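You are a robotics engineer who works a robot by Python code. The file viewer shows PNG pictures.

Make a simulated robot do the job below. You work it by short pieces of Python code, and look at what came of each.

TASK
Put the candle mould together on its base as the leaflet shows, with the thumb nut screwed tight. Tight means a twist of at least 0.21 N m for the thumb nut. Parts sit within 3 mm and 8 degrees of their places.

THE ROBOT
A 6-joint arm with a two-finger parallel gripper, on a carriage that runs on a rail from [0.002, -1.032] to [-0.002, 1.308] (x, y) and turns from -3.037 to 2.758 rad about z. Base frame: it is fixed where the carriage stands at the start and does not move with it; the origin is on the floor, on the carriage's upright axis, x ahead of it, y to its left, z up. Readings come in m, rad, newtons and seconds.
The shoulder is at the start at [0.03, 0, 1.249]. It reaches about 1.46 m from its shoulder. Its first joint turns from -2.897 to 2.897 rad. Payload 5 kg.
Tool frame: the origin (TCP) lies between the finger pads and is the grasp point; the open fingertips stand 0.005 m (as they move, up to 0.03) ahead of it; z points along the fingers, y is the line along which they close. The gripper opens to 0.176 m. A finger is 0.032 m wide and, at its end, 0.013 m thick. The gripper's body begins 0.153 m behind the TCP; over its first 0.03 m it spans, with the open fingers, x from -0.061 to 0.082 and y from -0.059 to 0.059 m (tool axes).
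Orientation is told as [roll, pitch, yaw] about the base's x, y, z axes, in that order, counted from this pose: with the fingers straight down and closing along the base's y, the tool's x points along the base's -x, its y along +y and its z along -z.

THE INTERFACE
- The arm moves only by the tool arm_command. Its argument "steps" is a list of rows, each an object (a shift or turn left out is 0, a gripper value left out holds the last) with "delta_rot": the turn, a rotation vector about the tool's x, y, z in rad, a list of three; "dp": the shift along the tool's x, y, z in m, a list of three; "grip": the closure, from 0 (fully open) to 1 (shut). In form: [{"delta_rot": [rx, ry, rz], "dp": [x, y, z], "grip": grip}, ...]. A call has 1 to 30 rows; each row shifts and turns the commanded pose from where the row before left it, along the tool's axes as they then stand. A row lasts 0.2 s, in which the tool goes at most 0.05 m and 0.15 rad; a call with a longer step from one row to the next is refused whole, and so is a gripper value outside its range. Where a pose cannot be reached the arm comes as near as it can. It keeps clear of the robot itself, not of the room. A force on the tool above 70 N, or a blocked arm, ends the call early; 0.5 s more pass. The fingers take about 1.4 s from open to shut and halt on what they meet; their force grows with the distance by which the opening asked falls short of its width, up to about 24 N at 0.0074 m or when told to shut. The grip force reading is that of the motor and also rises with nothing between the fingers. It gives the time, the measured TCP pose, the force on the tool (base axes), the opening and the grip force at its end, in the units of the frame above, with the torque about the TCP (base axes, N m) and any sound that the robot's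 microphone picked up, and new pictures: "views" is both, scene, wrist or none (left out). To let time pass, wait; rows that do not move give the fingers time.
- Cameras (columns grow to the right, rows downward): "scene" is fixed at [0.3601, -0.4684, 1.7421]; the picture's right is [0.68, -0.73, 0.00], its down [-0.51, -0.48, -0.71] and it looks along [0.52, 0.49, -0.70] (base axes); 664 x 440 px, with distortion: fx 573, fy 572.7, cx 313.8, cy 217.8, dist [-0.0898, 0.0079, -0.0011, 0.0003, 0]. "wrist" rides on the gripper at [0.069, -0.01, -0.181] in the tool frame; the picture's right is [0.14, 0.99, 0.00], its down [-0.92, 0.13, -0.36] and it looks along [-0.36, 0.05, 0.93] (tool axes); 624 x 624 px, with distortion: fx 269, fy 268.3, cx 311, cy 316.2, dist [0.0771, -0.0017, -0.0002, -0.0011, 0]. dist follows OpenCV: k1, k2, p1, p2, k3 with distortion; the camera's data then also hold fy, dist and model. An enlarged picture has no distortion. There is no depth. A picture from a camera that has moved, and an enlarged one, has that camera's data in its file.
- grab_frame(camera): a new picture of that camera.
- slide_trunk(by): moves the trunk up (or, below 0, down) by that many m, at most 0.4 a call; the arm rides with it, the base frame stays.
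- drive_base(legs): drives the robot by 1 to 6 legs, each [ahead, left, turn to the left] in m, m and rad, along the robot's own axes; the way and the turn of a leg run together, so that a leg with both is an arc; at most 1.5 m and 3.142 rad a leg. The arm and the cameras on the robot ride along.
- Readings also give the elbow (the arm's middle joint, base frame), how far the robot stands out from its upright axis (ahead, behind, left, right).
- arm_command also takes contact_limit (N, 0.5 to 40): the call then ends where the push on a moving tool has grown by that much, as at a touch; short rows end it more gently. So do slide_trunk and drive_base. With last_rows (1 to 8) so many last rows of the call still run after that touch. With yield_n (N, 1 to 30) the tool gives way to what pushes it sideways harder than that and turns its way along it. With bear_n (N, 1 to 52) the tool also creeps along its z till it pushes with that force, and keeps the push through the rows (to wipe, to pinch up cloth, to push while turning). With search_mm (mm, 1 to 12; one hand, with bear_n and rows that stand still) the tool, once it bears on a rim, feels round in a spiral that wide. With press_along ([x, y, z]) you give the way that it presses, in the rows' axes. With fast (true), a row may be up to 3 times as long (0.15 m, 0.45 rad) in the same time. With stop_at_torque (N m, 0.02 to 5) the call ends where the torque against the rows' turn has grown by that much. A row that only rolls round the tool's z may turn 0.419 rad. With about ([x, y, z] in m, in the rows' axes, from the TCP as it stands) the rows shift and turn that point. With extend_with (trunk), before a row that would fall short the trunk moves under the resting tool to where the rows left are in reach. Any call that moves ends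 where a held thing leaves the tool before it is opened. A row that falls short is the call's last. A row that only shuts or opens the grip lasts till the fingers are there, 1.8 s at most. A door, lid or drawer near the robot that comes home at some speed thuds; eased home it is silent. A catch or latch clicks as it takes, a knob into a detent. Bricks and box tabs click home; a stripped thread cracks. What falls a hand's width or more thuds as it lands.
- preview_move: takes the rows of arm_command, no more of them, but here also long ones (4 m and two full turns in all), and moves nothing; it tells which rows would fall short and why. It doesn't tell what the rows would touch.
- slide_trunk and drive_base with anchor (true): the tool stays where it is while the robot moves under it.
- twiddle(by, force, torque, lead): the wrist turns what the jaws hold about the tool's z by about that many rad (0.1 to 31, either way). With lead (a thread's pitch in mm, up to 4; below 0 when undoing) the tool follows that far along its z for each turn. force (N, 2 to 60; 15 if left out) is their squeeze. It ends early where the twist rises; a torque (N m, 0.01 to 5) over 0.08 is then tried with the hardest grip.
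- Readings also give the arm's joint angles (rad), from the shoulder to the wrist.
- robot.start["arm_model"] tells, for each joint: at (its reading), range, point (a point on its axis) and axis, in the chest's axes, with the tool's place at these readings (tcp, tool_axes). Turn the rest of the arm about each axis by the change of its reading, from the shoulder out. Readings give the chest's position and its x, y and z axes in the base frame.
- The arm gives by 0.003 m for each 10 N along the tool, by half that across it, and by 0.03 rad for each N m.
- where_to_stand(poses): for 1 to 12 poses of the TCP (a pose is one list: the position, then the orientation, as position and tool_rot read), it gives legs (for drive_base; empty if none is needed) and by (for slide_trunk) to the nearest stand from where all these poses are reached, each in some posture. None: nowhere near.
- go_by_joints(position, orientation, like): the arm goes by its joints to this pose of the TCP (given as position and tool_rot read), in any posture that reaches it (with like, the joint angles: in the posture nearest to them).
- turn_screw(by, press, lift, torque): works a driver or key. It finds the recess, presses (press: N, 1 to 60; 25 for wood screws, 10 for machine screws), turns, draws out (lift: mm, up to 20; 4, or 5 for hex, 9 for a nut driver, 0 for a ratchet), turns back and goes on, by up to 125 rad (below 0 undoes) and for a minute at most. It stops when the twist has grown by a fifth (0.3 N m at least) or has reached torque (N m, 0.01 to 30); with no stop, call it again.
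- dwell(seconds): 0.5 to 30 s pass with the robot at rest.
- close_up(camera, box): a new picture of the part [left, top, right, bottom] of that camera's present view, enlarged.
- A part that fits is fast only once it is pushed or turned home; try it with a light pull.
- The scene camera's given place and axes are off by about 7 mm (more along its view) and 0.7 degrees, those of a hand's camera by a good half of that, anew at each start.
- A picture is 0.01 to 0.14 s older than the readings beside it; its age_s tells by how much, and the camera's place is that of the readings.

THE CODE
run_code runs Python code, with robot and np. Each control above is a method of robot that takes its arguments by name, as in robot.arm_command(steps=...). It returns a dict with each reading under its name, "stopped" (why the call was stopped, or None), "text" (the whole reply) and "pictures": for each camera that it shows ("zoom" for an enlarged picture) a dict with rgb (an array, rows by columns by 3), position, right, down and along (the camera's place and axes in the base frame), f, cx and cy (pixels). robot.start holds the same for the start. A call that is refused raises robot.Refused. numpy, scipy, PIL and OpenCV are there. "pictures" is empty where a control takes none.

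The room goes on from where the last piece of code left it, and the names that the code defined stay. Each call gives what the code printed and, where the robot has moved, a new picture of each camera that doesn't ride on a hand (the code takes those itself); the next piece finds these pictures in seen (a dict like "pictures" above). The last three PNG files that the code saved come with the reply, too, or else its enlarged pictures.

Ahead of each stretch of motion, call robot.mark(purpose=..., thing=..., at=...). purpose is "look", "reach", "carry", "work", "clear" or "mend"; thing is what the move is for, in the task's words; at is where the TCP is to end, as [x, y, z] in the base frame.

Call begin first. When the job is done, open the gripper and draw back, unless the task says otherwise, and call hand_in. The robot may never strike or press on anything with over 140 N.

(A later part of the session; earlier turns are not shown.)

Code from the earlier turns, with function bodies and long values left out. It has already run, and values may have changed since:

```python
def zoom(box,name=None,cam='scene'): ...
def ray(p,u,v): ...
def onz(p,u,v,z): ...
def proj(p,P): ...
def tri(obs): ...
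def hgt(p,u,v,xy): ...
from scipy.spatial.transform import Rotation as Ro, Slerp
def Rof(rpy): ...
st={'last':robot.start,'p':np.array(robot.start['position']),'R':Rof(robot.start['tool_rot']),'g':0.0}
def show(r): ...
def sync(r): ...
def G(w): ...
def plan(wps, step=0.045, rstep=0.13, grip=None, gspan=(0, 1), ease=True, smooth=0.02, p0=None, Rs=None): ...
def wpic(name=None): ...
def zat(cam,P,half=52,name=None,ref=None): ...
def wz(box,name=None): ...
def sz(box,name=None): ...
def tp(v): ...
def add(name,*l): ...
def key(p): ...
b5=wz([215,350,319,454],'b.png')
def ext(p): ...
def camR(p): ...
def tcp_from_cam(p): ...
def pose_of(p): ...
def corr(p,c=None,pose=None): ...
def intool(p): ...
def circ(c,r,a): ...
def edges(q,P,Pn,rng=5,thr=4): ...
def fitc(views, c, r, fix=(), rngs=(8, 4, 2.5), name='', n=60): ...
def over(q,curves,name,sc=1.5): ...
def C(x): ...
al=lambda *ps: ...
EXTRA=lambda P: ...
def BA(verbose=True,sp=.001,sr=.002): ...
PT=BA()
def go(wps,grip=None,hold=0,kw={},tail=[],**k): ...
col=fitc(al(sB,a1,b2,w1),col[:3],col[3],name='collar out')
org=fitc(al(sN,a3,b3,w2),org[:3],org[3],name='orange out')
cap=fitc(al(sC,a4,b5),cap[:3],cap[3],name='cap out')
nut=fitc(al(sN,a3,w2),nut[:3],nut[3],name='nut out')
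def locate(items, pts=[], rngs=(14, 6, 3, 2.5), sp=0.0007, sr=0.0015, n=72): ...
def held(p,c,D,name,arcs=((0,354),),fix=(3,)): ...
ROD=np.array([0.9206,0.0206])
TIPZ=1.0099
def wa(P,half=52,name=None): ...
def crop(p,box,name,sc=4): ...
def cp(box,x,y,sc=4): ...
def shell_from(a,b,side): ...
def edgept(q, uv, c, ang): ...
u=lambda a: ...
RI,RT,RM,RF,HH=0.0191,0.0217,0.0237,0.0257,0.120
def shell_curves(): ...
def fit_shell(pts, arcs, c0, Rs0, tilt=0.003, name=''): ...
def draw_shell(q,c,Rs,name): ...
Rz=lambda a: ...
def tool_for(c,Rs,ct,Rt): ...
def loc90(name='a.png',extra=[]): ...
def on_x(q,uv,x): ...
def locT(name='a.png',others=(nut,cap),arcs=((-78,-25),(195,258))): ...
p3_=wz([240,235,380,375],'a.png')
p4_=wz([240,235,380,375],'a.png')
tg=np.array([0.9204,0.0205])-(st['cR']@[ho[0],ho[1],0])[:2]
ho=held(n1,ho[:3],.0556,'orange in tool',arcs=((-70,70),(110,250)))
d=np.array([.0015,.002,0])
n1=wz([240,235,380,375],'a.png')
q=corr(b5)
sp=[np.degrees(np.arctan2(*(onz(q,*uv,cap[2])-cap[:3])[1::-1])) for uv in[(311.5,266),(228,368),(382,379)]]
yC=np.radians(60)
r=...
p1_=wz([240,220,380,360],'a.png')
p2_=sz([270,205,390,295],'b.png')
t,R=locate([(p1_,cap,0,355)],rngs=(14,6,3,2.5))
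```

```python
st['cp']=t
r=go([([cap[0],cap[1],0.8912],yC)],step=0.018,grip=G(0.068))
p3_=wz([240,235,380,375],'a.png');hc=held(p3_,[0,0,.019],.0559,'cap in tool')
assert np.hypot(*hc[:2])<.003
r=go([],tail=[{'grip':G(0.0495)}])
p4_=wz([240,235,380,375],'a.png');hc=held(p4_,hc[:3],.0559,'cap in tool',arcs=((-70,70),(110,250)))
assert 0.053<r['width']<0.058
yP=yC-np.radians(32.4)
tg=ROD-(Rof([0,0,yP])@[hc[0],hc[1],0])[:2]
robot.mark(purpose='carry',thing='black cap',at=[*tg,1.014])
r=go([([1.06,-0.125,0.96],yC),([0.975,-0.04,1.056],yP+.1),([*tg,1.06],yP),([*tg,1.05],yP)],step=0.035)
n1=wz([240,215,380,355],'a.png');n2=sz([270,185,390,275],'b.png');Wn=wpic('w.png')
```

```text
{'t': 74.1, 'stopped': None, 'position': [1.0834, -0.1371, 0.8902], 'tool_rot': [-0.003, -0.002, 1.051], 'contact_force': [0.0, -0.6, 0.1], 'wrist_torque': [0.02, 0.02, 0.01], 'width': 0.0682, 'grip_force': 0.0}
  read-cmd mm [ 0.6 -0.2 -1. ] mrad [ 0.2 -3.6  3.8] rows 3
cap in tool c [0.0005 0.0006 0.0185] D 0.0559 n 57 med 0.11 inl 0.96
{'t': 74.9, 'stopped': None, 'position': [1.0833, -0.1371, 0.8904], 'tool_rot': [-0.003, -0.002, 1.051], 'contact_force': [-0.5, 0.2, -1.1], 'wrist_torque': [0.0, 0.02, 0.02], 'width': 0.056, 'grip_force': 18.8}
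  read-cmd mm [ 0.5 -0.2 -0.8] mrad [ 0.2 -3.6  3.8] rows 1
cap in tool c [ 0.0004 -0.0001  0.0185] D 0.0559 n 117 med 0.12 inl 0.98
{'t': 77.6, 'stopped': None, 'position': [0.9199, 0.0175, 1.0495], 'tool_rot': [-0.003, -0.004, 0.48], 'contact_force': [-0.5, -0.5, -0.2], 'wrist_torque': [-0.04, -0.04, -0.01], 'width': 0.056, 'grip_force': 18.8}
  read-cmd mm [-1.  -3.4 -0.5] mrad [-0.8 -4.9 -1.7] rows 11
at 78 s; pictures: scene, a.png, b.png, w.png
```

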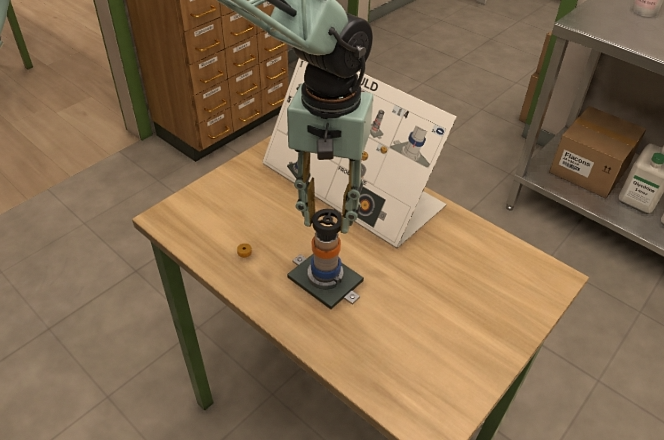

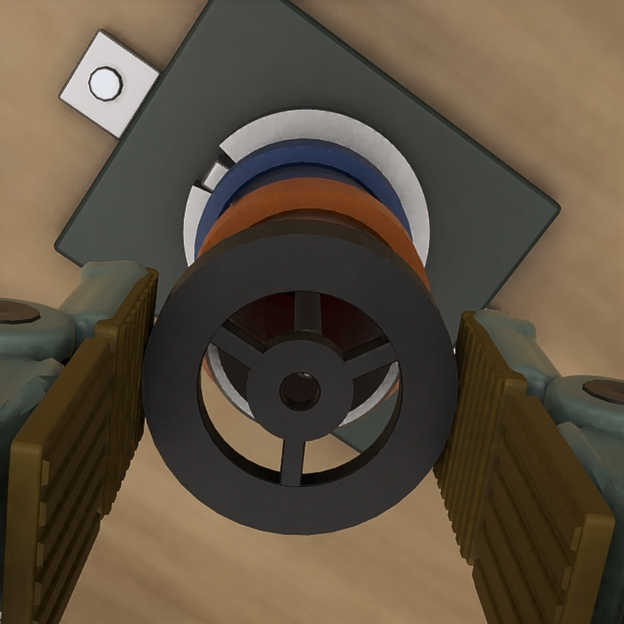

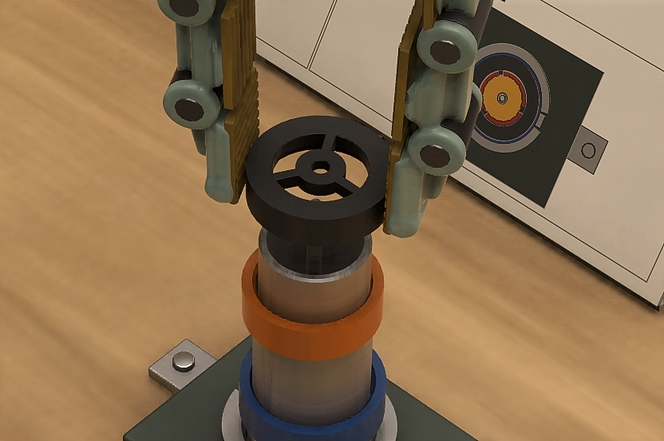

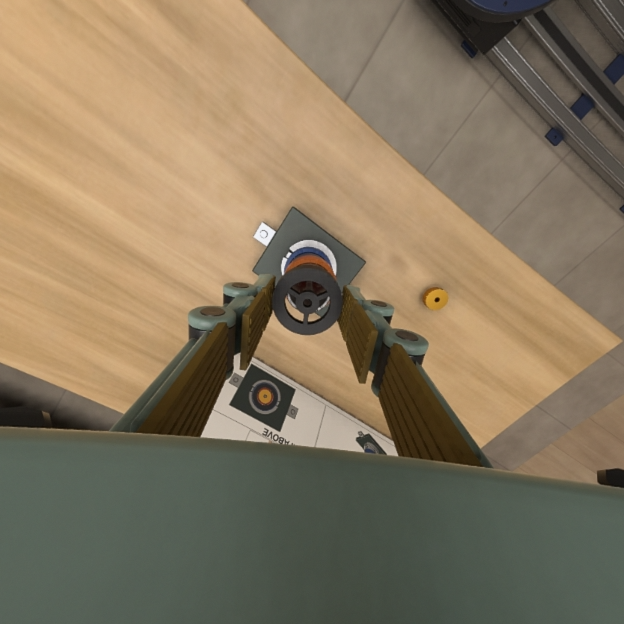

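```python
n3=wa(nut[:3])
t,R=locate([(n1,col,125,256),(n1,col,284,310),(n3,nut,0,355)],pts=[(n1,PT['c3'],219,146.5),(n1,PT['c4'],193,186),(n1,PT['boltR'],105.5,84.5)],rngs=(8,4,2.5))
hc=held(n1,hc[:3],.0559,'cap in tool',arcs=((110,250),(-65,-40),(40,65)))
hw=held(n1,hc[:3],.0365,'cap window in tool',fix=(2,))
print('by hand pose',t+R@hc[:3])
cw=fitc([(corr(n1),0,354),(corr(n2),0,354)],t+R@hc[:3],hw[3],name='window stereo',rngs=(4,2.5))
ch=fitc([(corr(n1),0,354),(corr(n2),0,354)],t+R@hc[:3],.0034,name='hole stereo',rngs=(4,2.5))
over(corr(n2),[C(cw),C([*ROD,TIPZ,.002]),C([*ROD,.989,RI])],'b.png');over(corr(n1),[C(cw),C(col),C([*ROD,.989,RI])],'a.png')
```

```text
true [0.92   0.0185 1.0499] [-0.0018 -0.0049  0.4803] -prior [-0.3  0.6  0.3  0.7  0.4 -0. ] -cmd [-1.  -2.4 -0.1] [ 0.7 -5.2 -1.5] n 221 med 0.09
cap in tool c [ 0.0017 -0.0003  0.016 ] D 0.0559 n 136 med 0.64 inl 0.59
cap window in tool c [ 0.0026 -0.0004  0.016 ] D 0.0338 n 55 med 0.84 inl 0.62
by hand pose [0.9186 0.0174 1.0339]
window stereo c [0.9176 0.0166 1.0352] D 0.0336 n 96 med 0.86 inl 0.61
hole stereo c [0.9198 0.0182 1.0311] D 0.0073 n 115 med 0.27 inl 0.99
at 78 s; pictures: b.png, a.png
```

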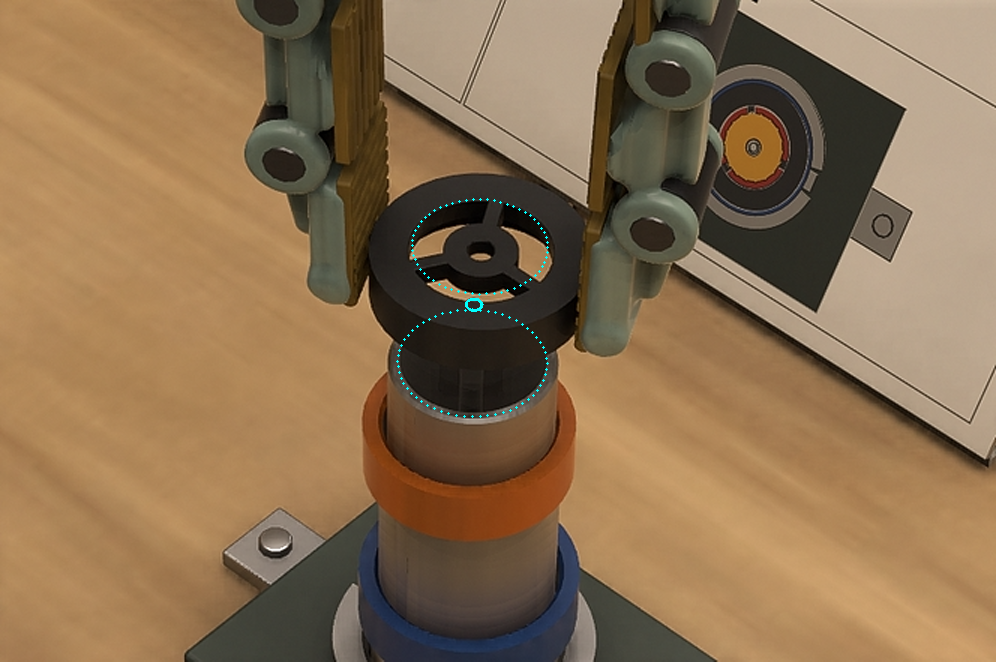

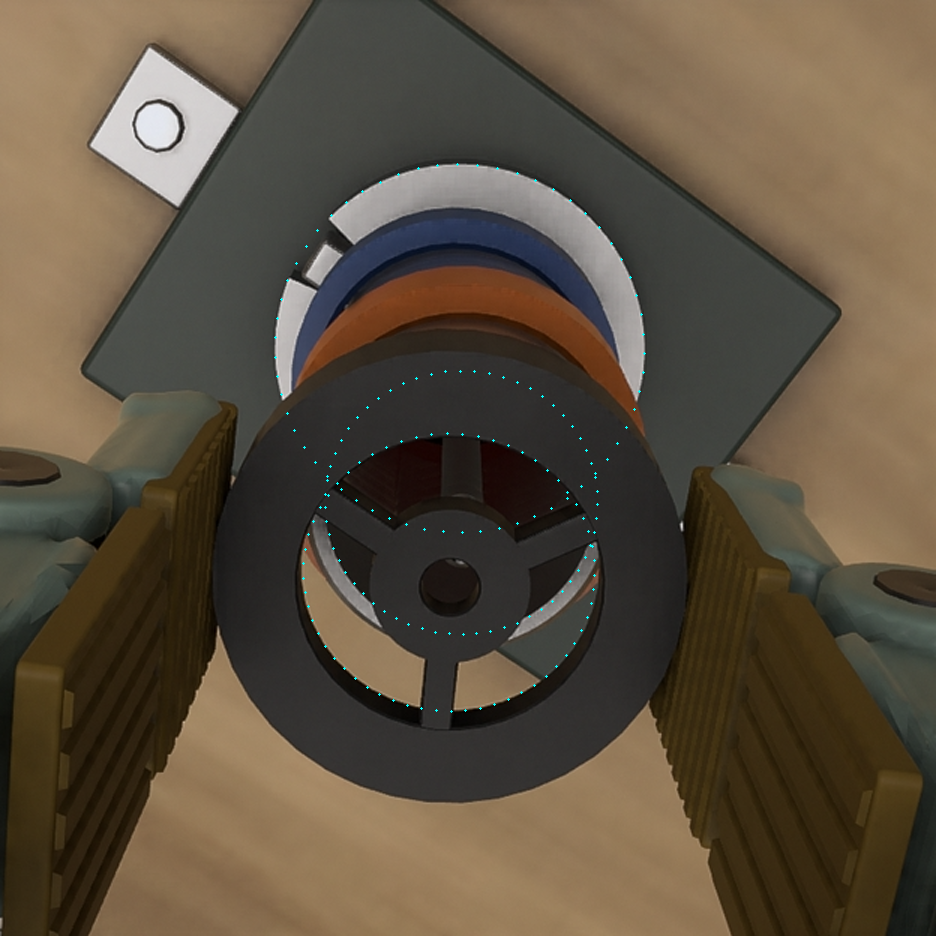

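```python
hc=np.array([0.0004,-0.0001,0.0185,.028])
st['cp'],st['cR']=t,R
d=np.r_[ROD-[0.9197,0.0182],0]
r=go([(t+d+[0,0,-.004],None),(t+d+[0,0,-.012],None),([t[0]+d[0],t[1]+d[1],1.009],None)],step=0.004,kw=dict(contact_limit=8))
n1=wz([240,235,380,375],'a.png');n2=sz([270,195,390,285],'b.png')
```

```text
{'t': 79.6, 'stopped': "stopped in row 8: the force on the tool changed by as much as was asked; the commanded pose now lies on the row's line, as far along as the tool got", 'position': [0.9213, 0.0206, 1.0327], 'tool_rot': [-0.005, -0.003, 0.48], 'contact_force': [-1.0, -1.5, 0.6], 'wrist_torque': [-0.04, 0.08, -0.03], 'width': 0.056, 'grip_force': 18.0}
  read-cmd mm [ 0.4 -0.3 23.7] mrad [-3.7  0.2 -0.3] rows 12
t: 79.6
position: [0.9213, 0.0206, 1.0327]
tool_rot: [-0.005, -0.003, 0.48]
contact_force: [-1.0, -1.5, 0.6]
wrist_torque: [-0.04, 0.08, -0.03]
width: 0.056
grip_force: 18.0
joint angles: [-0.024, 0.838, 0.0, 1.475, -0.003, 0.827, -0.454]
elbow: [0.544, 0.014, 1.6505]
joints allow a turn about the tool's z of: [3.316, -2.443]
trunk travel left (down, up): [-0.216, 0.134]
robot x, y, heading: [0.0035, 0.0011, 0.001]
stands out: [0.983, 0.247, 1.538, 1.262]
chest position: [0.0004, -0.001, 1.2487]
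chest axes: [[1.0, 0.0001, 0.0], [-0.0001, 1.0, 0.0001], [0.0, -0.0001, 1.0]]
stopped in row 8: the
at 80 s; pictures: scene, a.png, b.png
```

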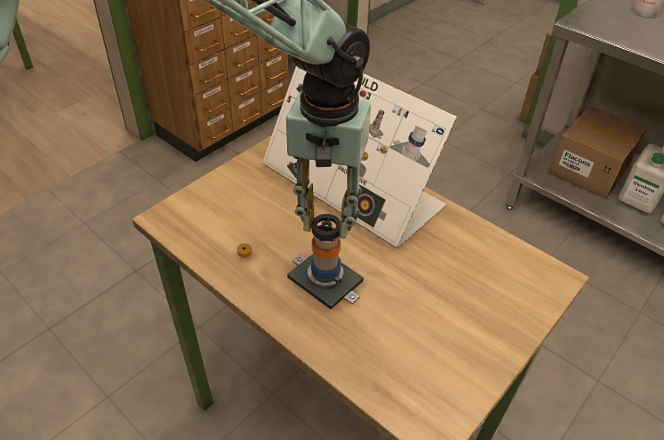

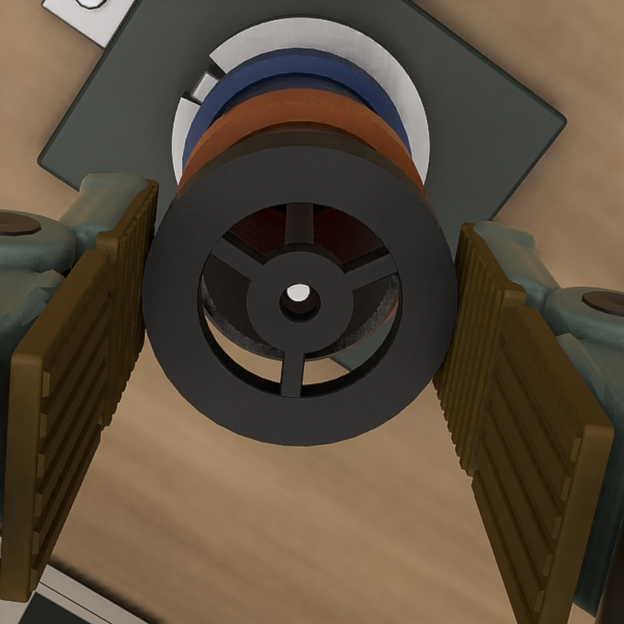

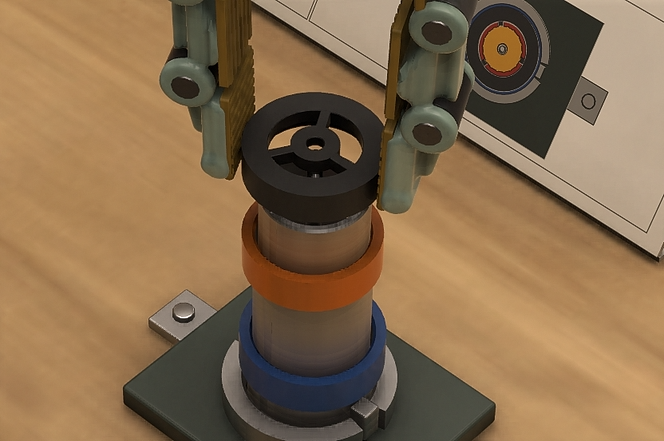

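```python
n3=wa(nut[:3]);n4=wz([256,250,360,354]);n5=wz([240,215,380,355]);n6=sz([275,195,380,265])
crop(n4,(230,230,390,390),'a.png',5);crop(n6,(250,110,410,240),'b.png',5)
t,R=locate([(n5,col,125,256),(n5,col,284,310),(n3,nut,0,355)],rngs=(8,4,2.5))
ch=fitc([(corr(n4),0,354),(corr(n6),0,354)],t+R@hc[:3],.0036,name='hole stereo',rngs=(4,2.5))
tp_=fitc([(corr(n4),-100,150)],[*ROD,TIPZ],.00195,fix=(2,3),name='tip',rngs=(6,3,2))
print(t+R@hc[:3])
```

```text
true [0.9213 0.0217 1.033 ] [-0.0035 -0.0033  0.4801] -prior [0.1 0.8 0.2 0.8 0.  0.2] -cmd [-0.   1.1  0.3] [1.5 0.4 0.1] n 215 med 0.10
hole stereo c [0.9211 0.0215 1.0144] D 0.0072 n 117 med 0.35 inl 0.97
tip c [0.9206 0.0207 1.0099] D 0.0039 n 56 med 0.14 inl 0.96
[0.9211 0.0214 1.0145]
at 80 s; pictures: a.png, b.png
```

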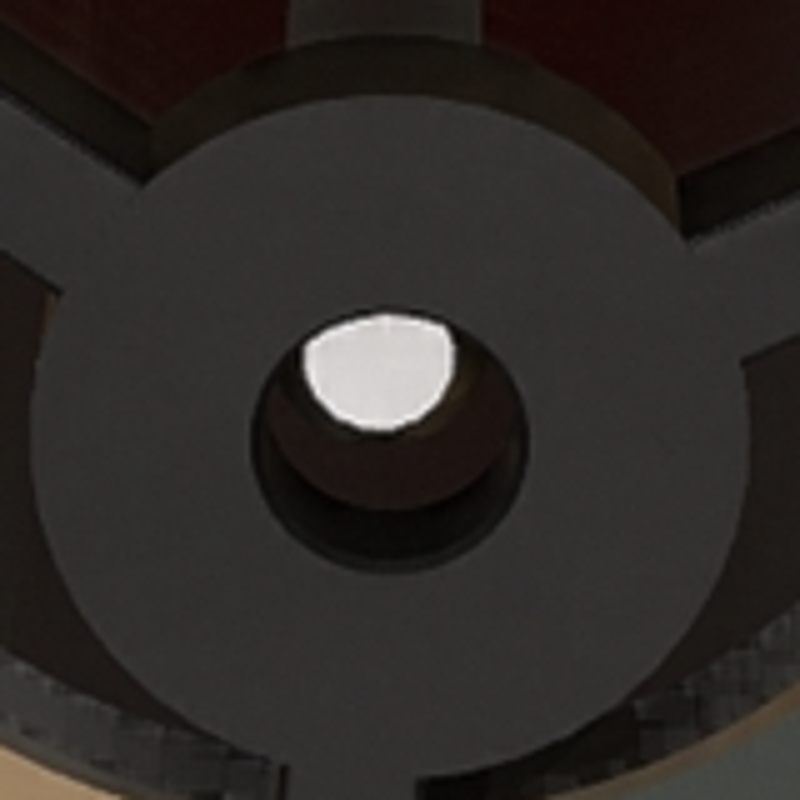

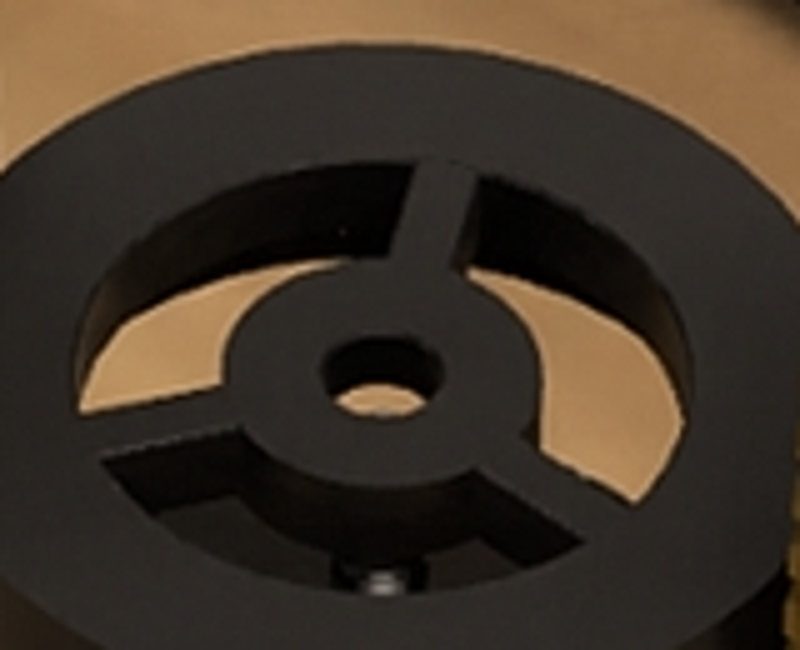

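```python
st['cp'],st['cR']=t,R
d=np.array([-.0006,-.0009,0])
r=go([(t+d,None),(t+d+[0,0,-.005],None),([t[0]+d[0],t[1]+d[1],1.009],None)],step=0.003,kw=dict(contact_limit=8))
n1=wz([240,235,380,375],'a.png');n2=sz([275,205,380,275],'b.png')
```

```text
{'t': 82.2, 'stopped': "stopped in row 10: the force on the tool changed by as much as was asked; the commanded pose now lies on the row's line, as far along as the tool got", 'position': [0.9194, 0.021, 1.0144], 'tool_rot': [-0.005, -0.004, 0.48], 'contact_force': [0.9, -0.7, 0.7], 'wrist_torque': [-0.04, -0.01, -0.01], 'width': 0.056, 'grip_force': 19.2}
  read-cmd mm [-1.3  0.2  5.4] mrad [-1.1 -1.3 -0.1] rows 10
t: 82.2
position: [0.9194, 0.021, 1.0144]
tool_rot: [-0.005, -0.004, 0.48]
contact_force: [0.9, -0.7, 0.7]
wrist_torque: [-0.04, -0.01, -0.01]
width: 0.056
grip_force: 19.2
joint angles: [-0.023, 0.853, 0.0, 1.485, -0.002, 0.798, -0.456]
elbow: [0.5475, 0.0114, 1.6422]
joints allow a turn about the tool's z of: [3.491, -2.443]
trunk travel left (down, up): [-0.216, 0.134]
robot x, y, heading: [0.0035, 0.0011, 0.001]
stands out: [0.982, 0.247, 1.538, 1.262]
chest position: [0.0004, -0.0009, 1.2487]
chest axes: [[1.0, 0.0001, 0.0], [-0.0001, 1.0, 0.0], [0.0, 0.0, 1.0]]
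stopped in row 10: the for
at 82 s; pictures: scene, a.png, b.png
```

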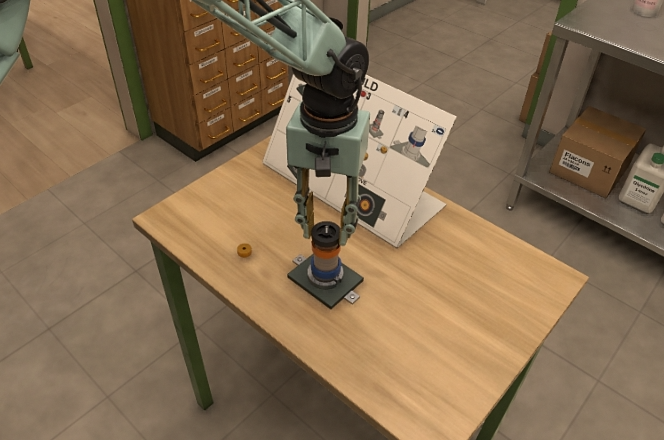

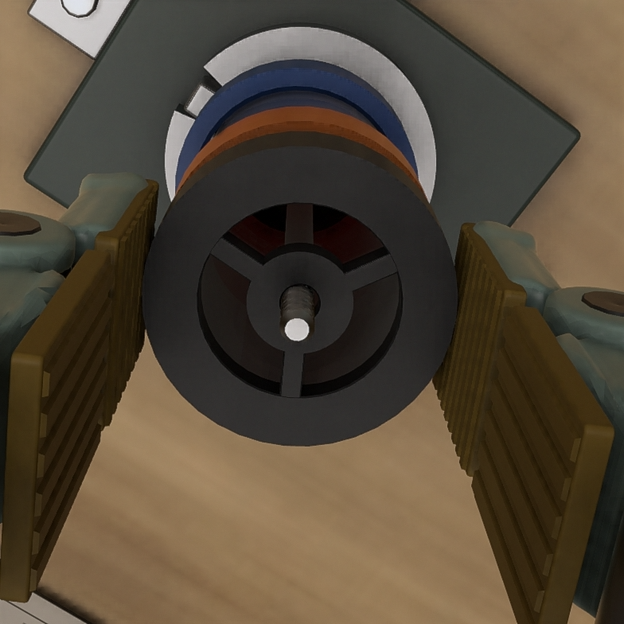

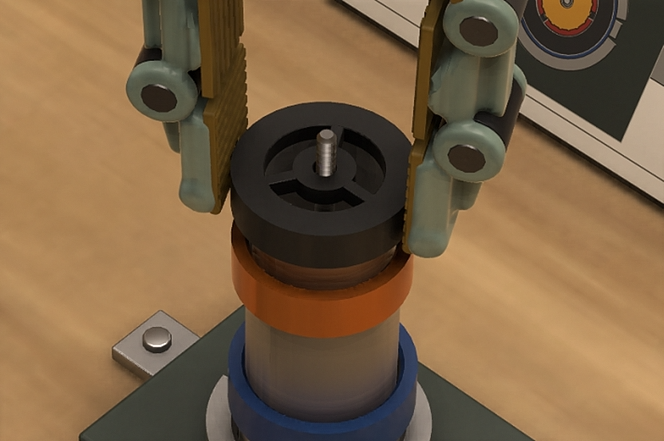

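```python
robot.mark(purpose='clear',thing='black cap',at=[0.9205,0.0206,1.055])
r=go([],tail=[{'grip':G(0.072)}])
st['cp']=np.array([0.9206,0.0208,1.0144])
robot.mark(purpose='reach',thing='thumb nut',at=[nut[0],nut[1],0.893])
r=go([([0.9206,0.0208,1.052],yP),([0.90,0.08,1.056],yP),([0.862,0.175,0.99],yP),([nut[0],nut[1],0.93],yP)],step=0.035,grip=G(0.048),gspan=(.45,.9))
p1_=wz([255,235,359,339],'a.png');p2_=sz([275,205,380,275],'b.png');p5_=sz([195,215,300,285],'c.png')
t,R=locate([(p1_,nut,0,355),(p1_,np.r_[nut[:3],.0035],0,355)],rngs=(14,6,3,2.5))
```

```text
{'t': 83.0, 'stopped': None, 'position': [0.9194, 0.0209, 1.0143], 'tool_rot': [-0.005, -0.004, 0.48], 'contact_force': [-0.2, -0.4, -0.8], 'wrist_torque': [0.05, -0.02, -0.01], 'width': 0.0719, 'grip_force': 0.0}
  read-cmd mm [ 0.  -0.1 -0.1] mrad [0. 0. 0.] rows 1
{'t': 85.4, 'stopped': None, 'position': [0.8539, 0.1919, 0.9306], 'tool_rot': [0.0, -0.001, 0.487], 'contact_force': [0.6, 0.2, -0.1], 'wrist_torque': [0.0, 0.0, 0.02], 'width': 0.0486, 'grip_force': 0.0}
  read-cmd mm [-1.1  0.8  0.6] mrad [ 0.5 -0.9  5.3] rows 10
true [0.8545 0.1917 0.9305] [-0.     -0.0017  0.4862] -prior [ 0.8  0.  -0.1 -0.  -0.2  0. ] -cmd [-0.4  0.6  0.5] [ 0.8 -1.5  4.5] n 143 med 0.75
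at 85 s; pictures: scene, a.png, b.png, c.png
```

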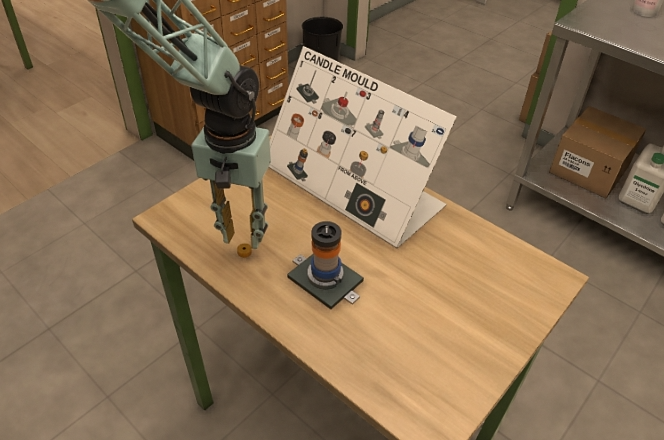

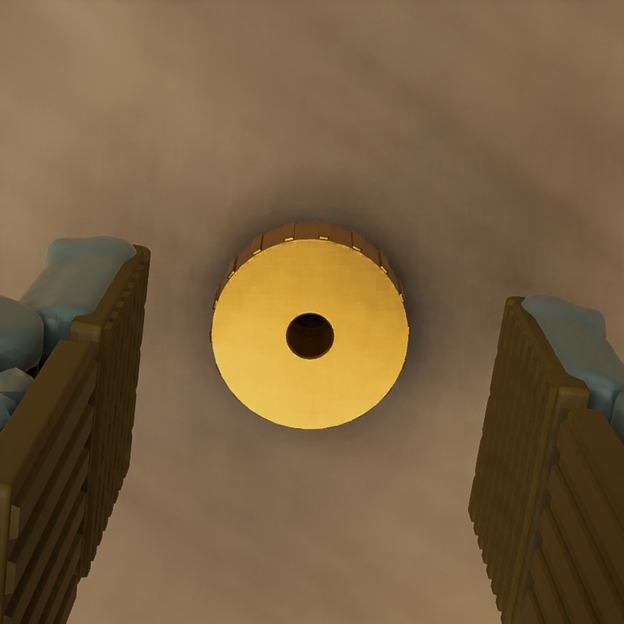

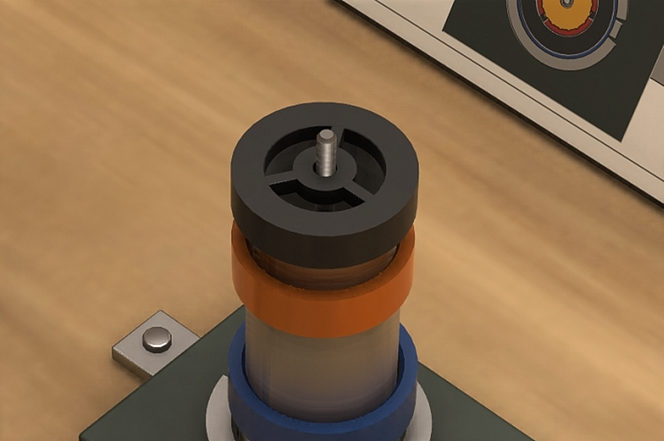

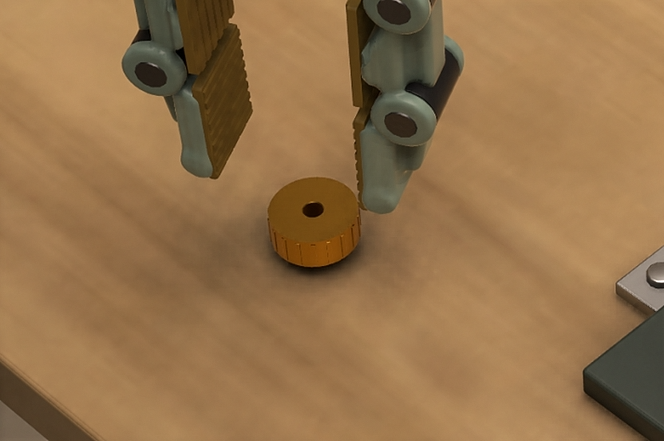

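```python
st['cp']=t
r=go([([nut[0],nut[1],0.8925],None)],step=0.018,grip=G(0.042))
p3_=wz([255,250,359,354],'a.png');p4_=sz([195,215,300,285],'b.png')
hn=held(p3_,[0,0,.017],.0300,'nut in tool',fix=(2,))
print(held(p3_,[hn[0],hn[1],.017],.0070,'nut hole in tool',fix=(2,)))
print(fitc(al(p3_,p4_),nut[:3],.0035,name='hole stereo'),pose_of(p3_)[0])
```

```text
{'t': 87.0, 'stopped': None, 'position': [0.8556, 0.1913, 0.8918], 'tool_rot': [0.001, 0.0, 0.488], 'contact_force': [-0.5, 0.7, 0.3], 'wrist_torque': [0.03, 0.01, 0.0], 'width': 0.0464, 'grip_force': 0.1}
  read-cmd mm [ 0.6  0.2 -0.7] mrad [0.9 0.5 6.3] rows 4
nut in tool c [0.     0.0003 0.017 ] D 0.0301 n 60 med 0.12 inl 0.92
nut hole in tool c [0.     0.0003 0.017 ] D 0.0074 n 60 med 0.08 inl 1.00
[0.     0.0003 0.017  0.0037]
hole stereo c [0.8558 0.1912 0.875 ] D 0.0074 n 120 med 0.17 inl 0.68
[0.8558 0.1912 0.875  0.0037] [0.856  0.1909 0.8922]
at 87 s; pictures: scene, a.png, b.png
```

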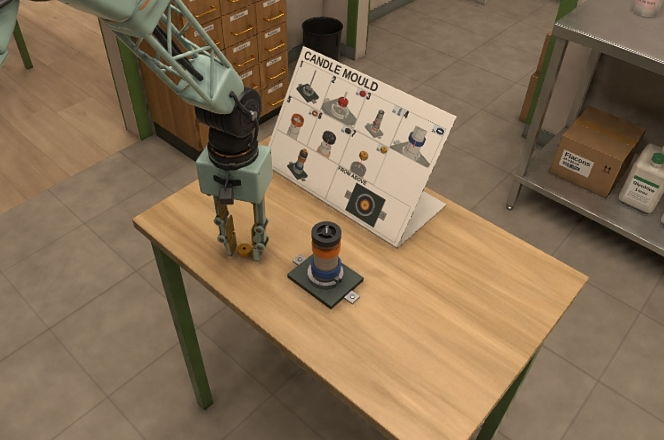

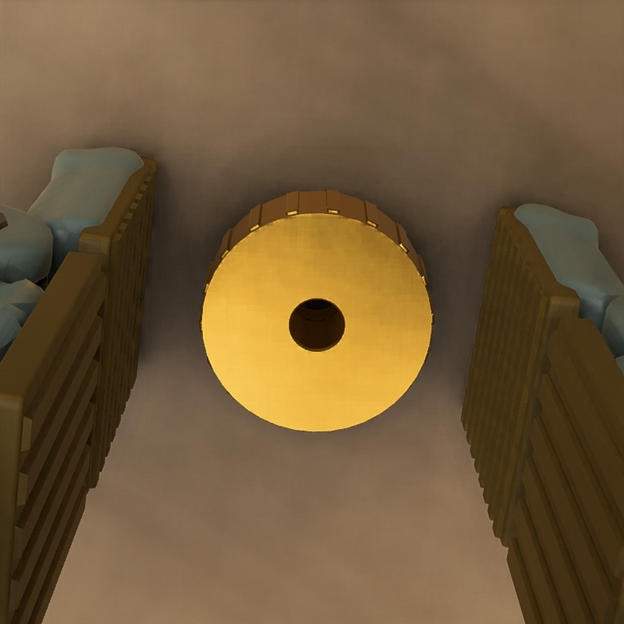

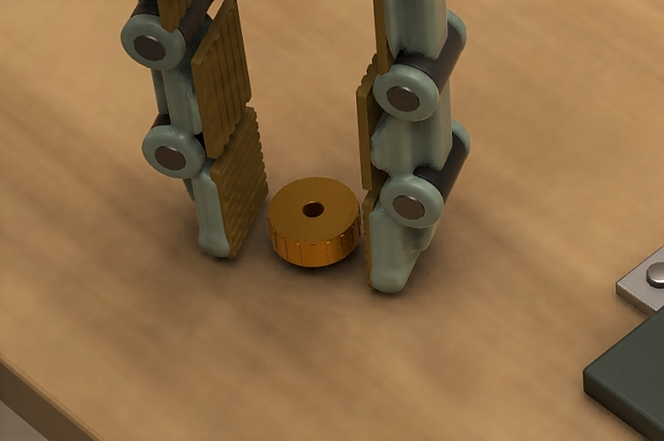

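```python
r=go([],tail=[{'grip':G(0.024)}])
p4_=wz([255,250,359,354]);hn=held(p4_,hn[:3],.0074,'nut hole in tool',fix=(2,))
assert 0.028<r['width']<0.033
yN=np.radians(150)
st['cR']=Ro.from_matrix(np.array([st['R'],st['cR']])).mean().as_matrix()
tg=ROD-(Rof([0,0,yN])@[hn[0],hn[1],0])[:2]
robot.mark(purpose='carry',thing='thumb nut',at=[*tg,1.043])
r=go([([0.86,0.18,0.95],yP+.3),([0.89,0.10,1.058],yP+1.4),([*tg,1.06],yN),([*tg,1.051],yN)],step=0.03,rstep=.145)
n1=wz([240,215,380,355],'a.png');n2=sz([275,195,380,265],'b.png');Wn=wpic('w.png')
```

```text
{'t': 88.1, 'stopped': None, 'position': [0.8557, 0.1915, 0.8919], 'tool_rot': [0.001, 0.0, 0.488], 'contact_force': [0.3, -0.5, -0.7], 'wrist_torque': [0.03, 0.0, -0.02], 'width': 0.0302, 'grip_force': 14.2}
  read-cmd mm [ 0.7  0.4 -0.6] mrad [0.9 0.5 6.3] rows 1
nut hole in tool c [0.0004 0.     0.017 ] D 0.0073 n 60 med 0.08 inl 1.00
{'t': 92.0, 'stopped': None, 'position': [0.9194, 0.0191, 1.0499], 'tool_rot': [-0.001, 0.004, 2.618], 'contact_force': [0.6, -0.5, -0.9], 'wrist_torque': [-0.05, -0.06, 0.03], 'width': 0.0302, 'grip_force': 13.9}
  read-cmd mm [-0.9 -1.7 -1.1] mrad [-1.1 -4.   0. ] rows 17
at 92 s; pictures: scene, a.png, b.png, w.png
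```

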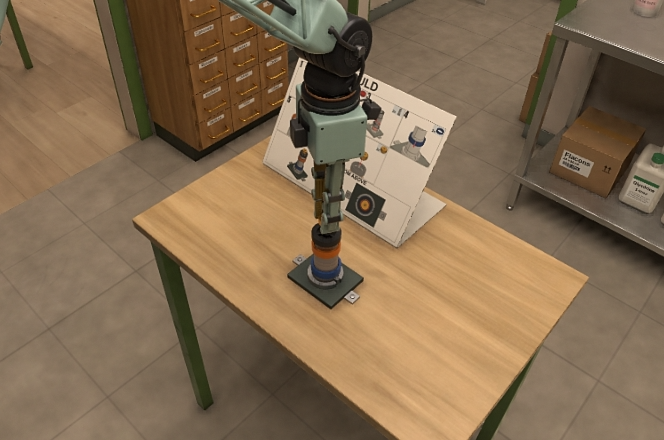

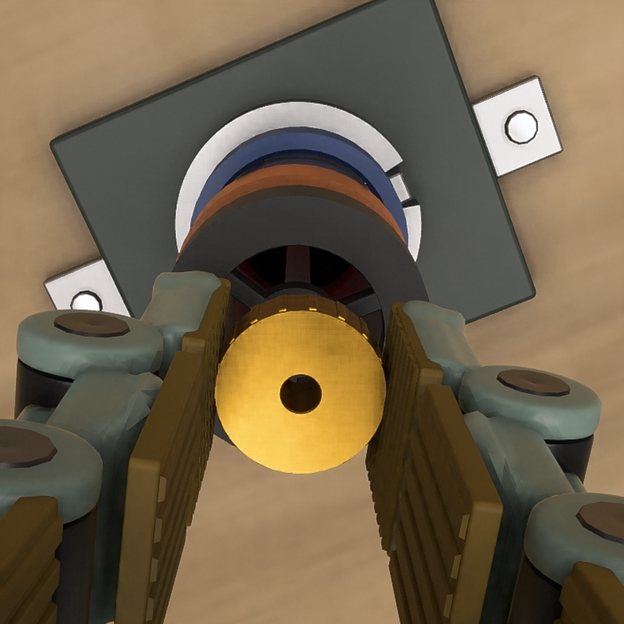

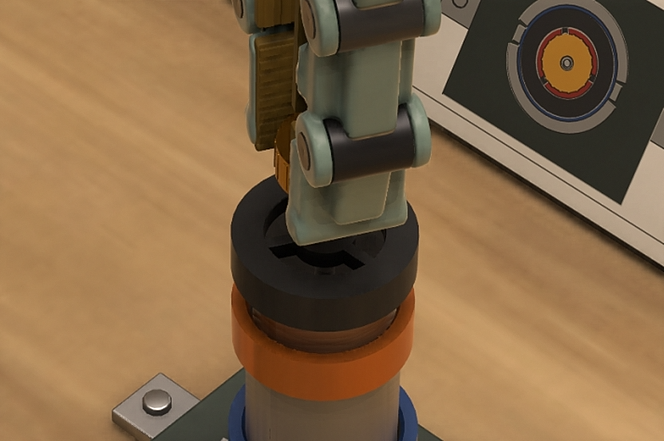

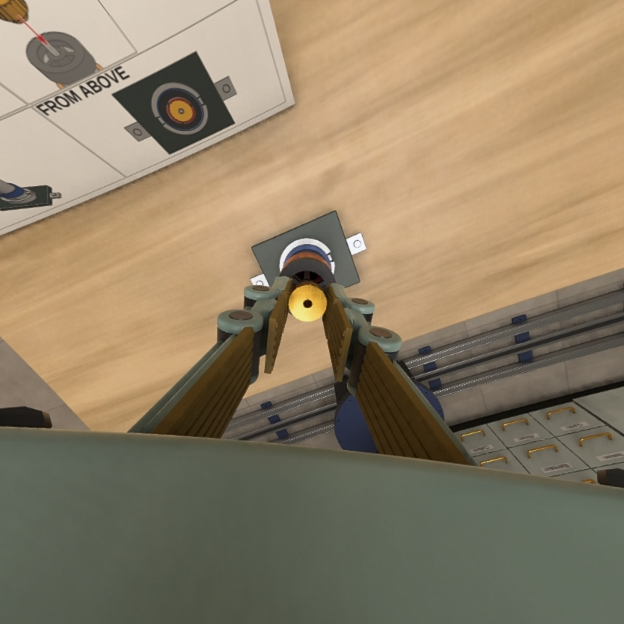

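```python
capT=fitc([(corr(p2_),-60,130)],[*ROD,.9957],.02795,fix=(2,3),name='cap on tube (scene)',rngs=(4,2.5))
n4=wz([256,215,360,319],'b.png')
pts=[(n1,PT['c4'],402.5,161.5),(n1,PT['c3'],420,205.5),(n1,PT['boltR'],521,127.5)]
t,R=locate([(n1,col,-76,60),(n1,col,232,256)],pts=pts,rngs=(8,4,2.5))
hn=held(n1,hn[:3],.0074,'nut hole in tool',fix=(2,))
print('nut bottom',t+R@[hn[0],hn[1],.0345])
cw=fitc([(corr(n4),-75,15)],[*ROD,.9957],.0182,fix=(2,3),name='cap window',rngs=(5,3,2))
cr=fitc([(corr(n4),-100,40)],[*ROD,.9957],.02795,fix=(2,3),name='cap rim',rngs=(4,2.5))
zz=np.linspace(.95,1.0,20);pe=np.r_[u(yN+np.pi/2),0]*.003
over(corr(n4),[C(col),C([*ROD,.9957,.02795]),C([*ROD,.9957,.0182])]+[np.c_[np.tile(ROD,(20,1)),zz]+s*pe for s in(1,-1)],'a.png',sc=2)
```

```text
cap on tube (scene) c [0.9208 0.0213 0.9957] D 0.0559 n 60 med 0.06 inl 0.98
true [0.9188 0.0202 1.0506] [-0.0014  0.0024  2.6186] -prior [ 0.   0.8  0.3  0.6  0.  -0. ] -cmd [-1.4 -0.6 -0.4] [ 0.  -2.7  0.6] n 150 med 0.11
nut hole in tool c [0.0005 0.     0.017 ] D 0.0073 n 60 med 0.06 inl 1.00
nut bottom [0.9193 0.02   1.0161]
cap window c [0.9203 0.0207 0.9957] D 0.0364 n 60 med 0.14 inl 1.00
cap rim c [0.9203 0.0207 0.9957] D 0.0559 n 54 med 0.16 inl 0.94
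at 92 s; pictures: b.png, a.png
```

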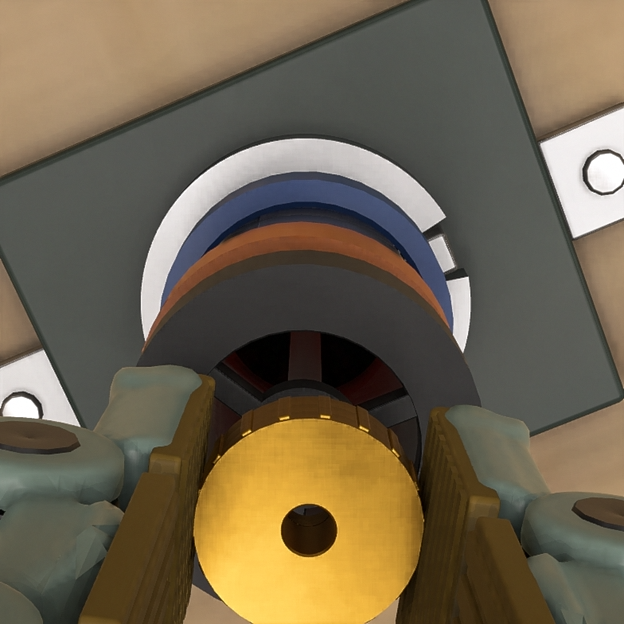

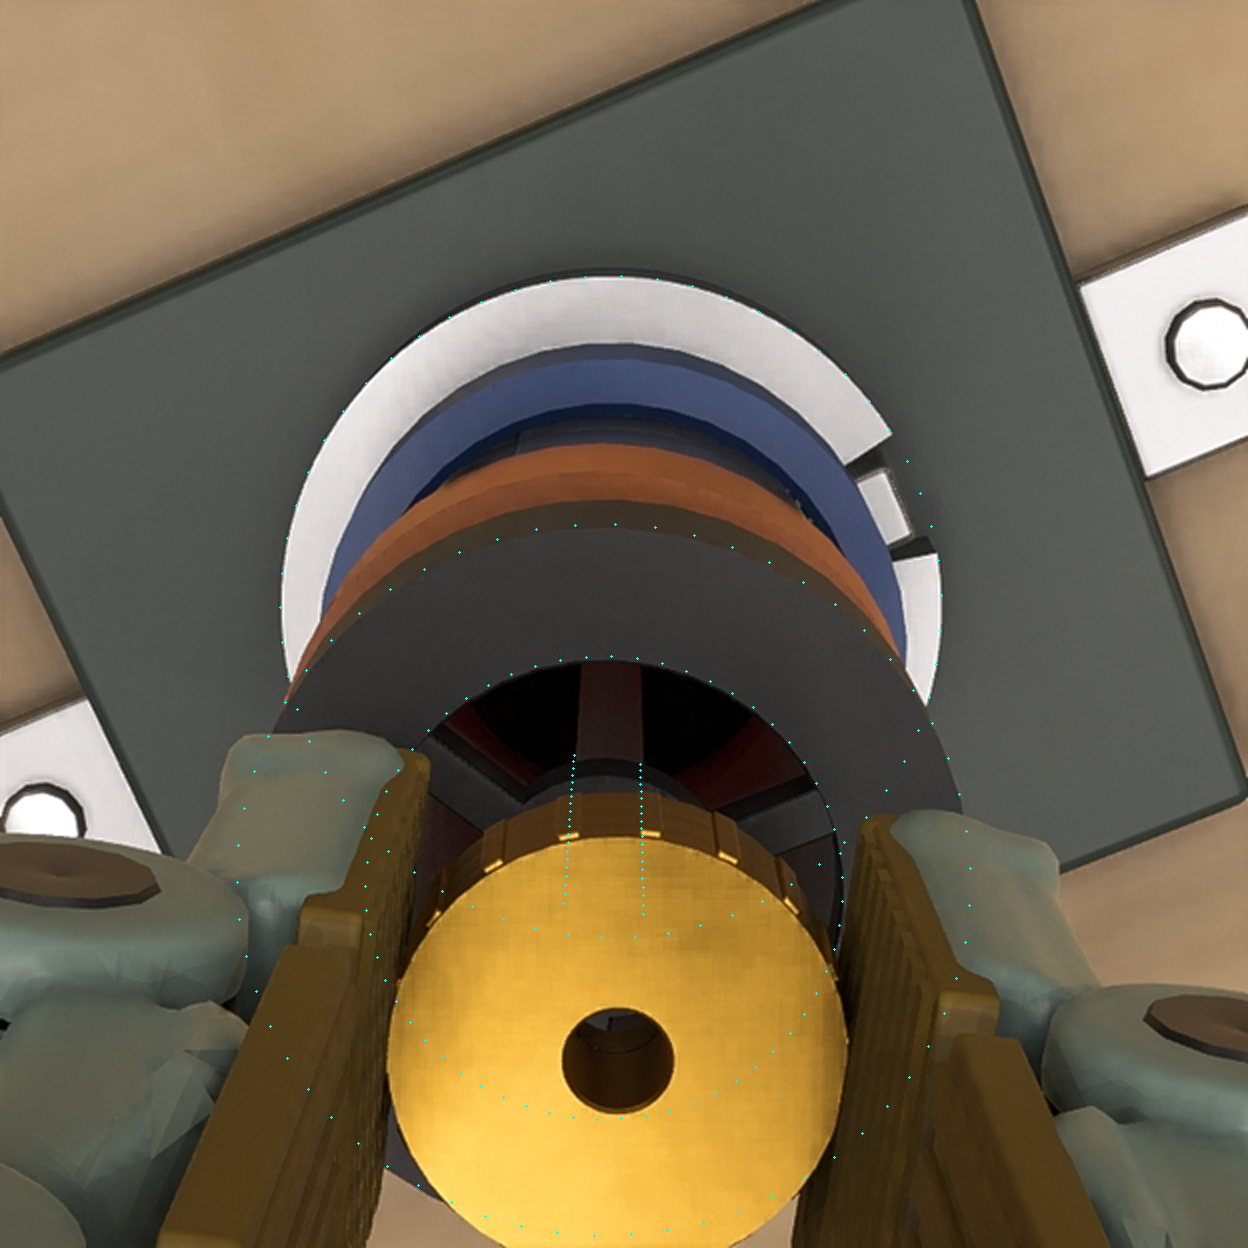

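```python
st['cp'],st['cR']=t,R
d=np.array([.0011,.0006,0])
r=go([(t+d+[0,0,-.002],None),([t[0]+d[0],t[1]+d[1],1.030],None)],step=0.002,kw=dict(contact_limit=4))
n1=wz([240,215,380,355]);n4=wz([256,235,360,339],'a.png');n2=sz([275,195,380,265],'b.png')
t,R=locate([(n1,col,-76,60),(n1,col,232,256),(n4,cw,-75,15),(n4,cr,-100,40)],rngs=(8,4,2.5))
hn=held(n4,hn[:3],.0074,'nut hole in tool',fix=(2,))
print('nut bottom',t+R@[hn[0],hn[1],.0345])
```

```text
{'t': 93.8, 'stopped': "stopped in row 7: the force on the tool changed by as much as was asked; the commanded pose now lies on the row's line, as far along as the tool got", 'position': [0.9214, 0.0198, 1.0437], 'tool_rot': [-0.002, -0.005, 2.615], 'contact_force': [-0.1, -0.7, -1.0], 'wrist_torque': [0.02, 0.04, 0.02], 'width': 0.0302, 'grip_force': 13.6}
  read-cmd mm [ 1.5 -1.  13.7] mrad [ 4.2  6.1 -3.6] rows 12
t: 93.8
position: [0.9214, 0.0198, 1.0437]
tool_rot: [-0.002, -0.005, 2.615]
contact_force: [-0.1, -0.7, -1.0]
wrist_torque: [0.02, 0.04, 0.02]
width: 0.0302
grip_force: 13.6
joint angles: [-0.021, 0.829, 0.0, 1.464, 0.005, 0.85, -2.599]
elbow: [0.5413, 0.013, 1.6537]
joints allow a turn about the tool's z of: [5.585, -0.349]
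trunk travel left (down, up): [-0.216, 0.134]
robot x, y, heading: [0.0035, 0.0011, 0.001]
stands out: [1.006, 0.247, 1.538, 1.262]
chest position: [0.0004, -0.0009, 1.2487]
chest axes: [[1.0, 0.0, 0.0], [0.0, 1.0, 0.0], [0.0, 0.0, 1.0]]
stopped in row 7: the force on the
true [0.9212 0.0204 1.0433] [-0.0032 -0.0043  2.6162] -prior [ 0.2  1.1 -0.1  0.6 -0.1 -0. ] -cmd [-0.2  0.6 -0.4] [ 0.7 -1.2  1.1] n 245 med 0.11
nut hole in tool c [0.0005 0.     0.017 ] D 0.0074 n 60 med 0.06 inl 1.00
nut bottom [0.9215 0.0204 1.0088]
at 94 s; pictures: scene, a.png, b.png
```

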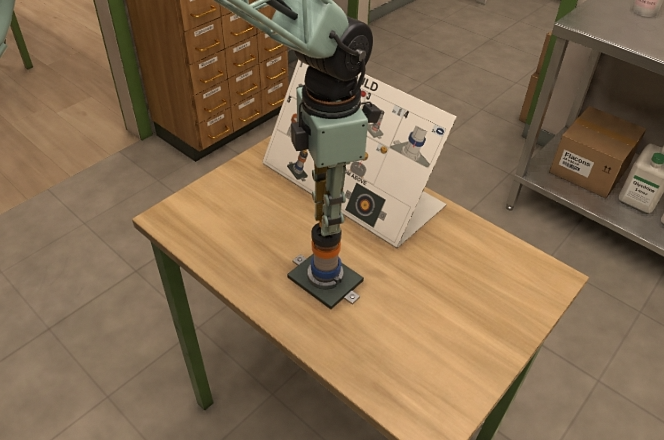

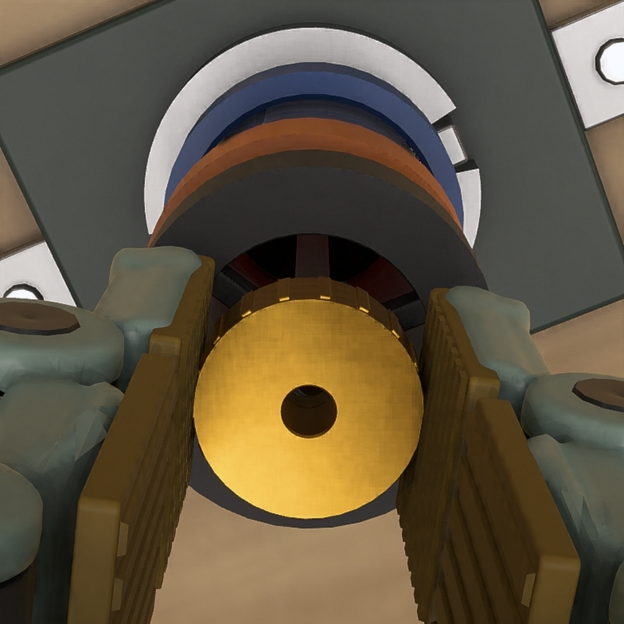

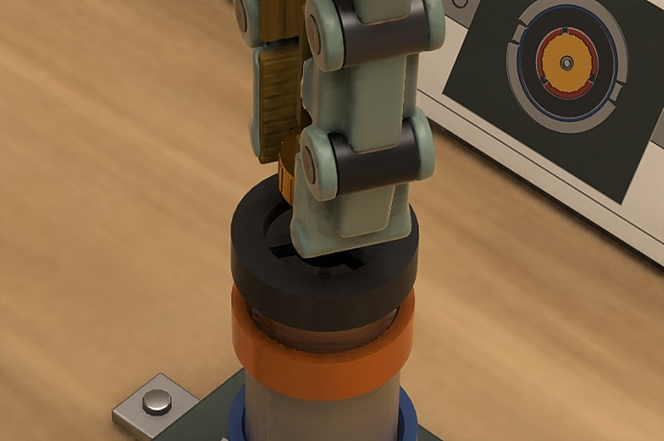

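```python
def locN(name='a.png'):
    global hn
    n1=wz([240,215,380,355]);n4=wz([256,235,360,339],name)
    ps=np.degrees(st['last']['tool_rot'][2])+180
    it=[(n1,col,a,a+8) for a in np.arange(ps-85,ps+80,10) if min(abs((a+4-90+180)%360-180),abs((a+4+90+180)%360-180))>17]
    t,R=locate(it,rngs=(8,4,2.5),n=6)
    t,R=locate(it+[(n4,c,ps+a,ps+a+8) for c in(cw,cr) for a in np.arange(-44,40,10)],rngs=(8,4,2.5),n=6)
    hn=fitc([(intool(n4),0,354)],hn[:3],.0037,fix=(2,),name='hole in tool',rngs=(14,6,3,2.5))
    nt=fitc([(intool(n4),110,250),(intool(n4),-60,60)],hn[:3],.01503,fix=(3,),name='head in tool',rngs=(6,3,2.5))
    print('nut bottom',t+R@[hn[0],hn[1],.0345])
    return t,R
st['cp'],st['cR']=t,R
d=np.array([-.0008,.0002,0])
r=go([(t+d+[0,0,-.0003],None),([t[0]+d[0],t[1]+d[1],1.033],None)],step=0.0015,kw=dict(contact_limit=4))
t,R=locN();n2=sz([275,195,380,265],'b.png')
```

```text
{'t': 96.1, 'stopped': "stopped in row 9: the force on the tool changed by as much as was asked; the commanded pose now lies on the row's line, as far along as the tool got", 'position': [0.9195, 0.0202, 1.0335], 'tool_rot': [-0.002, -0.005, 2.615], 'contact_force': [-0.6, -0.5, -0.4], 'wrist_torque': [0.03, 0.02, 0.0], 'width': 0.0302, 'grip_force': 13.2}
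  read-cmd mm [-0.9 -0.4  0.5] mrad [-0.7  1.2 -1.1] rows 9
t: 96.1
position: [0.9195, 0.0202, 1.0335]
tool_rot: [-0.002, -0.005, 2.615]
contact_force: [-0.6, -0.5, -0.4]
wrist_torque: [0.03, 0.02, 0.0]
width: 0.0302
grip_force: 13.2
joint angles: [-0.021, 0.836, 0.0, 1.473, 0.005, 0.834, -2.599]
elbow: [0.5435, 0.0107, 1.6504]
joints allow a turn about the tool's z of: [5.585, -0.349]
trunk travel left (down, up): [-0.216, 0.134]
robot x, y, heading: [0.0035, 0.0011, 0.001]
stands out: [1.005, 0.247, 1.538, 1.262]
chest position: [0.0004, -0.0009, 1.2487]
chest axes: [[1.0, 0.0, 0.0], [0.0, 1.0, 0.0], [0.0, 0.0, 1.0]]
stopped in row 9: the force on th
true [0.92   0.0204 1.034 ] [-0.0031 -0.0055  2.6155] -prior [ 0.3  0.3 -0.   0.2 -0.2  0. ] -cmd [0.5 0.2 0.5] [ 1.2 -0.1  0.5] n 84 med 0.06
true [0.9199 0.0205 1.0341] [-0.0029 -0.0047  2.6155] -prior [ 0.3  0.4  0.1 -0.3 -0.8  0. ] -cmd [0.4 0.3 0.6] [ 0.6 -0.7  0.5] n 166 med 0.10
hole in tool c [ 0.0002 -0.0001  0.017 ] D 0.0073 n 60 med 0.13 inl 0.83
head in tool c [ 0.0004 -0.0001  0.0165] D 0.0301 n 116 med 0.11 inl 0.92
nut bottom [0.9201 0.0206 0.9996]
at 96 s; pictures: scene, a.png, b.png
```

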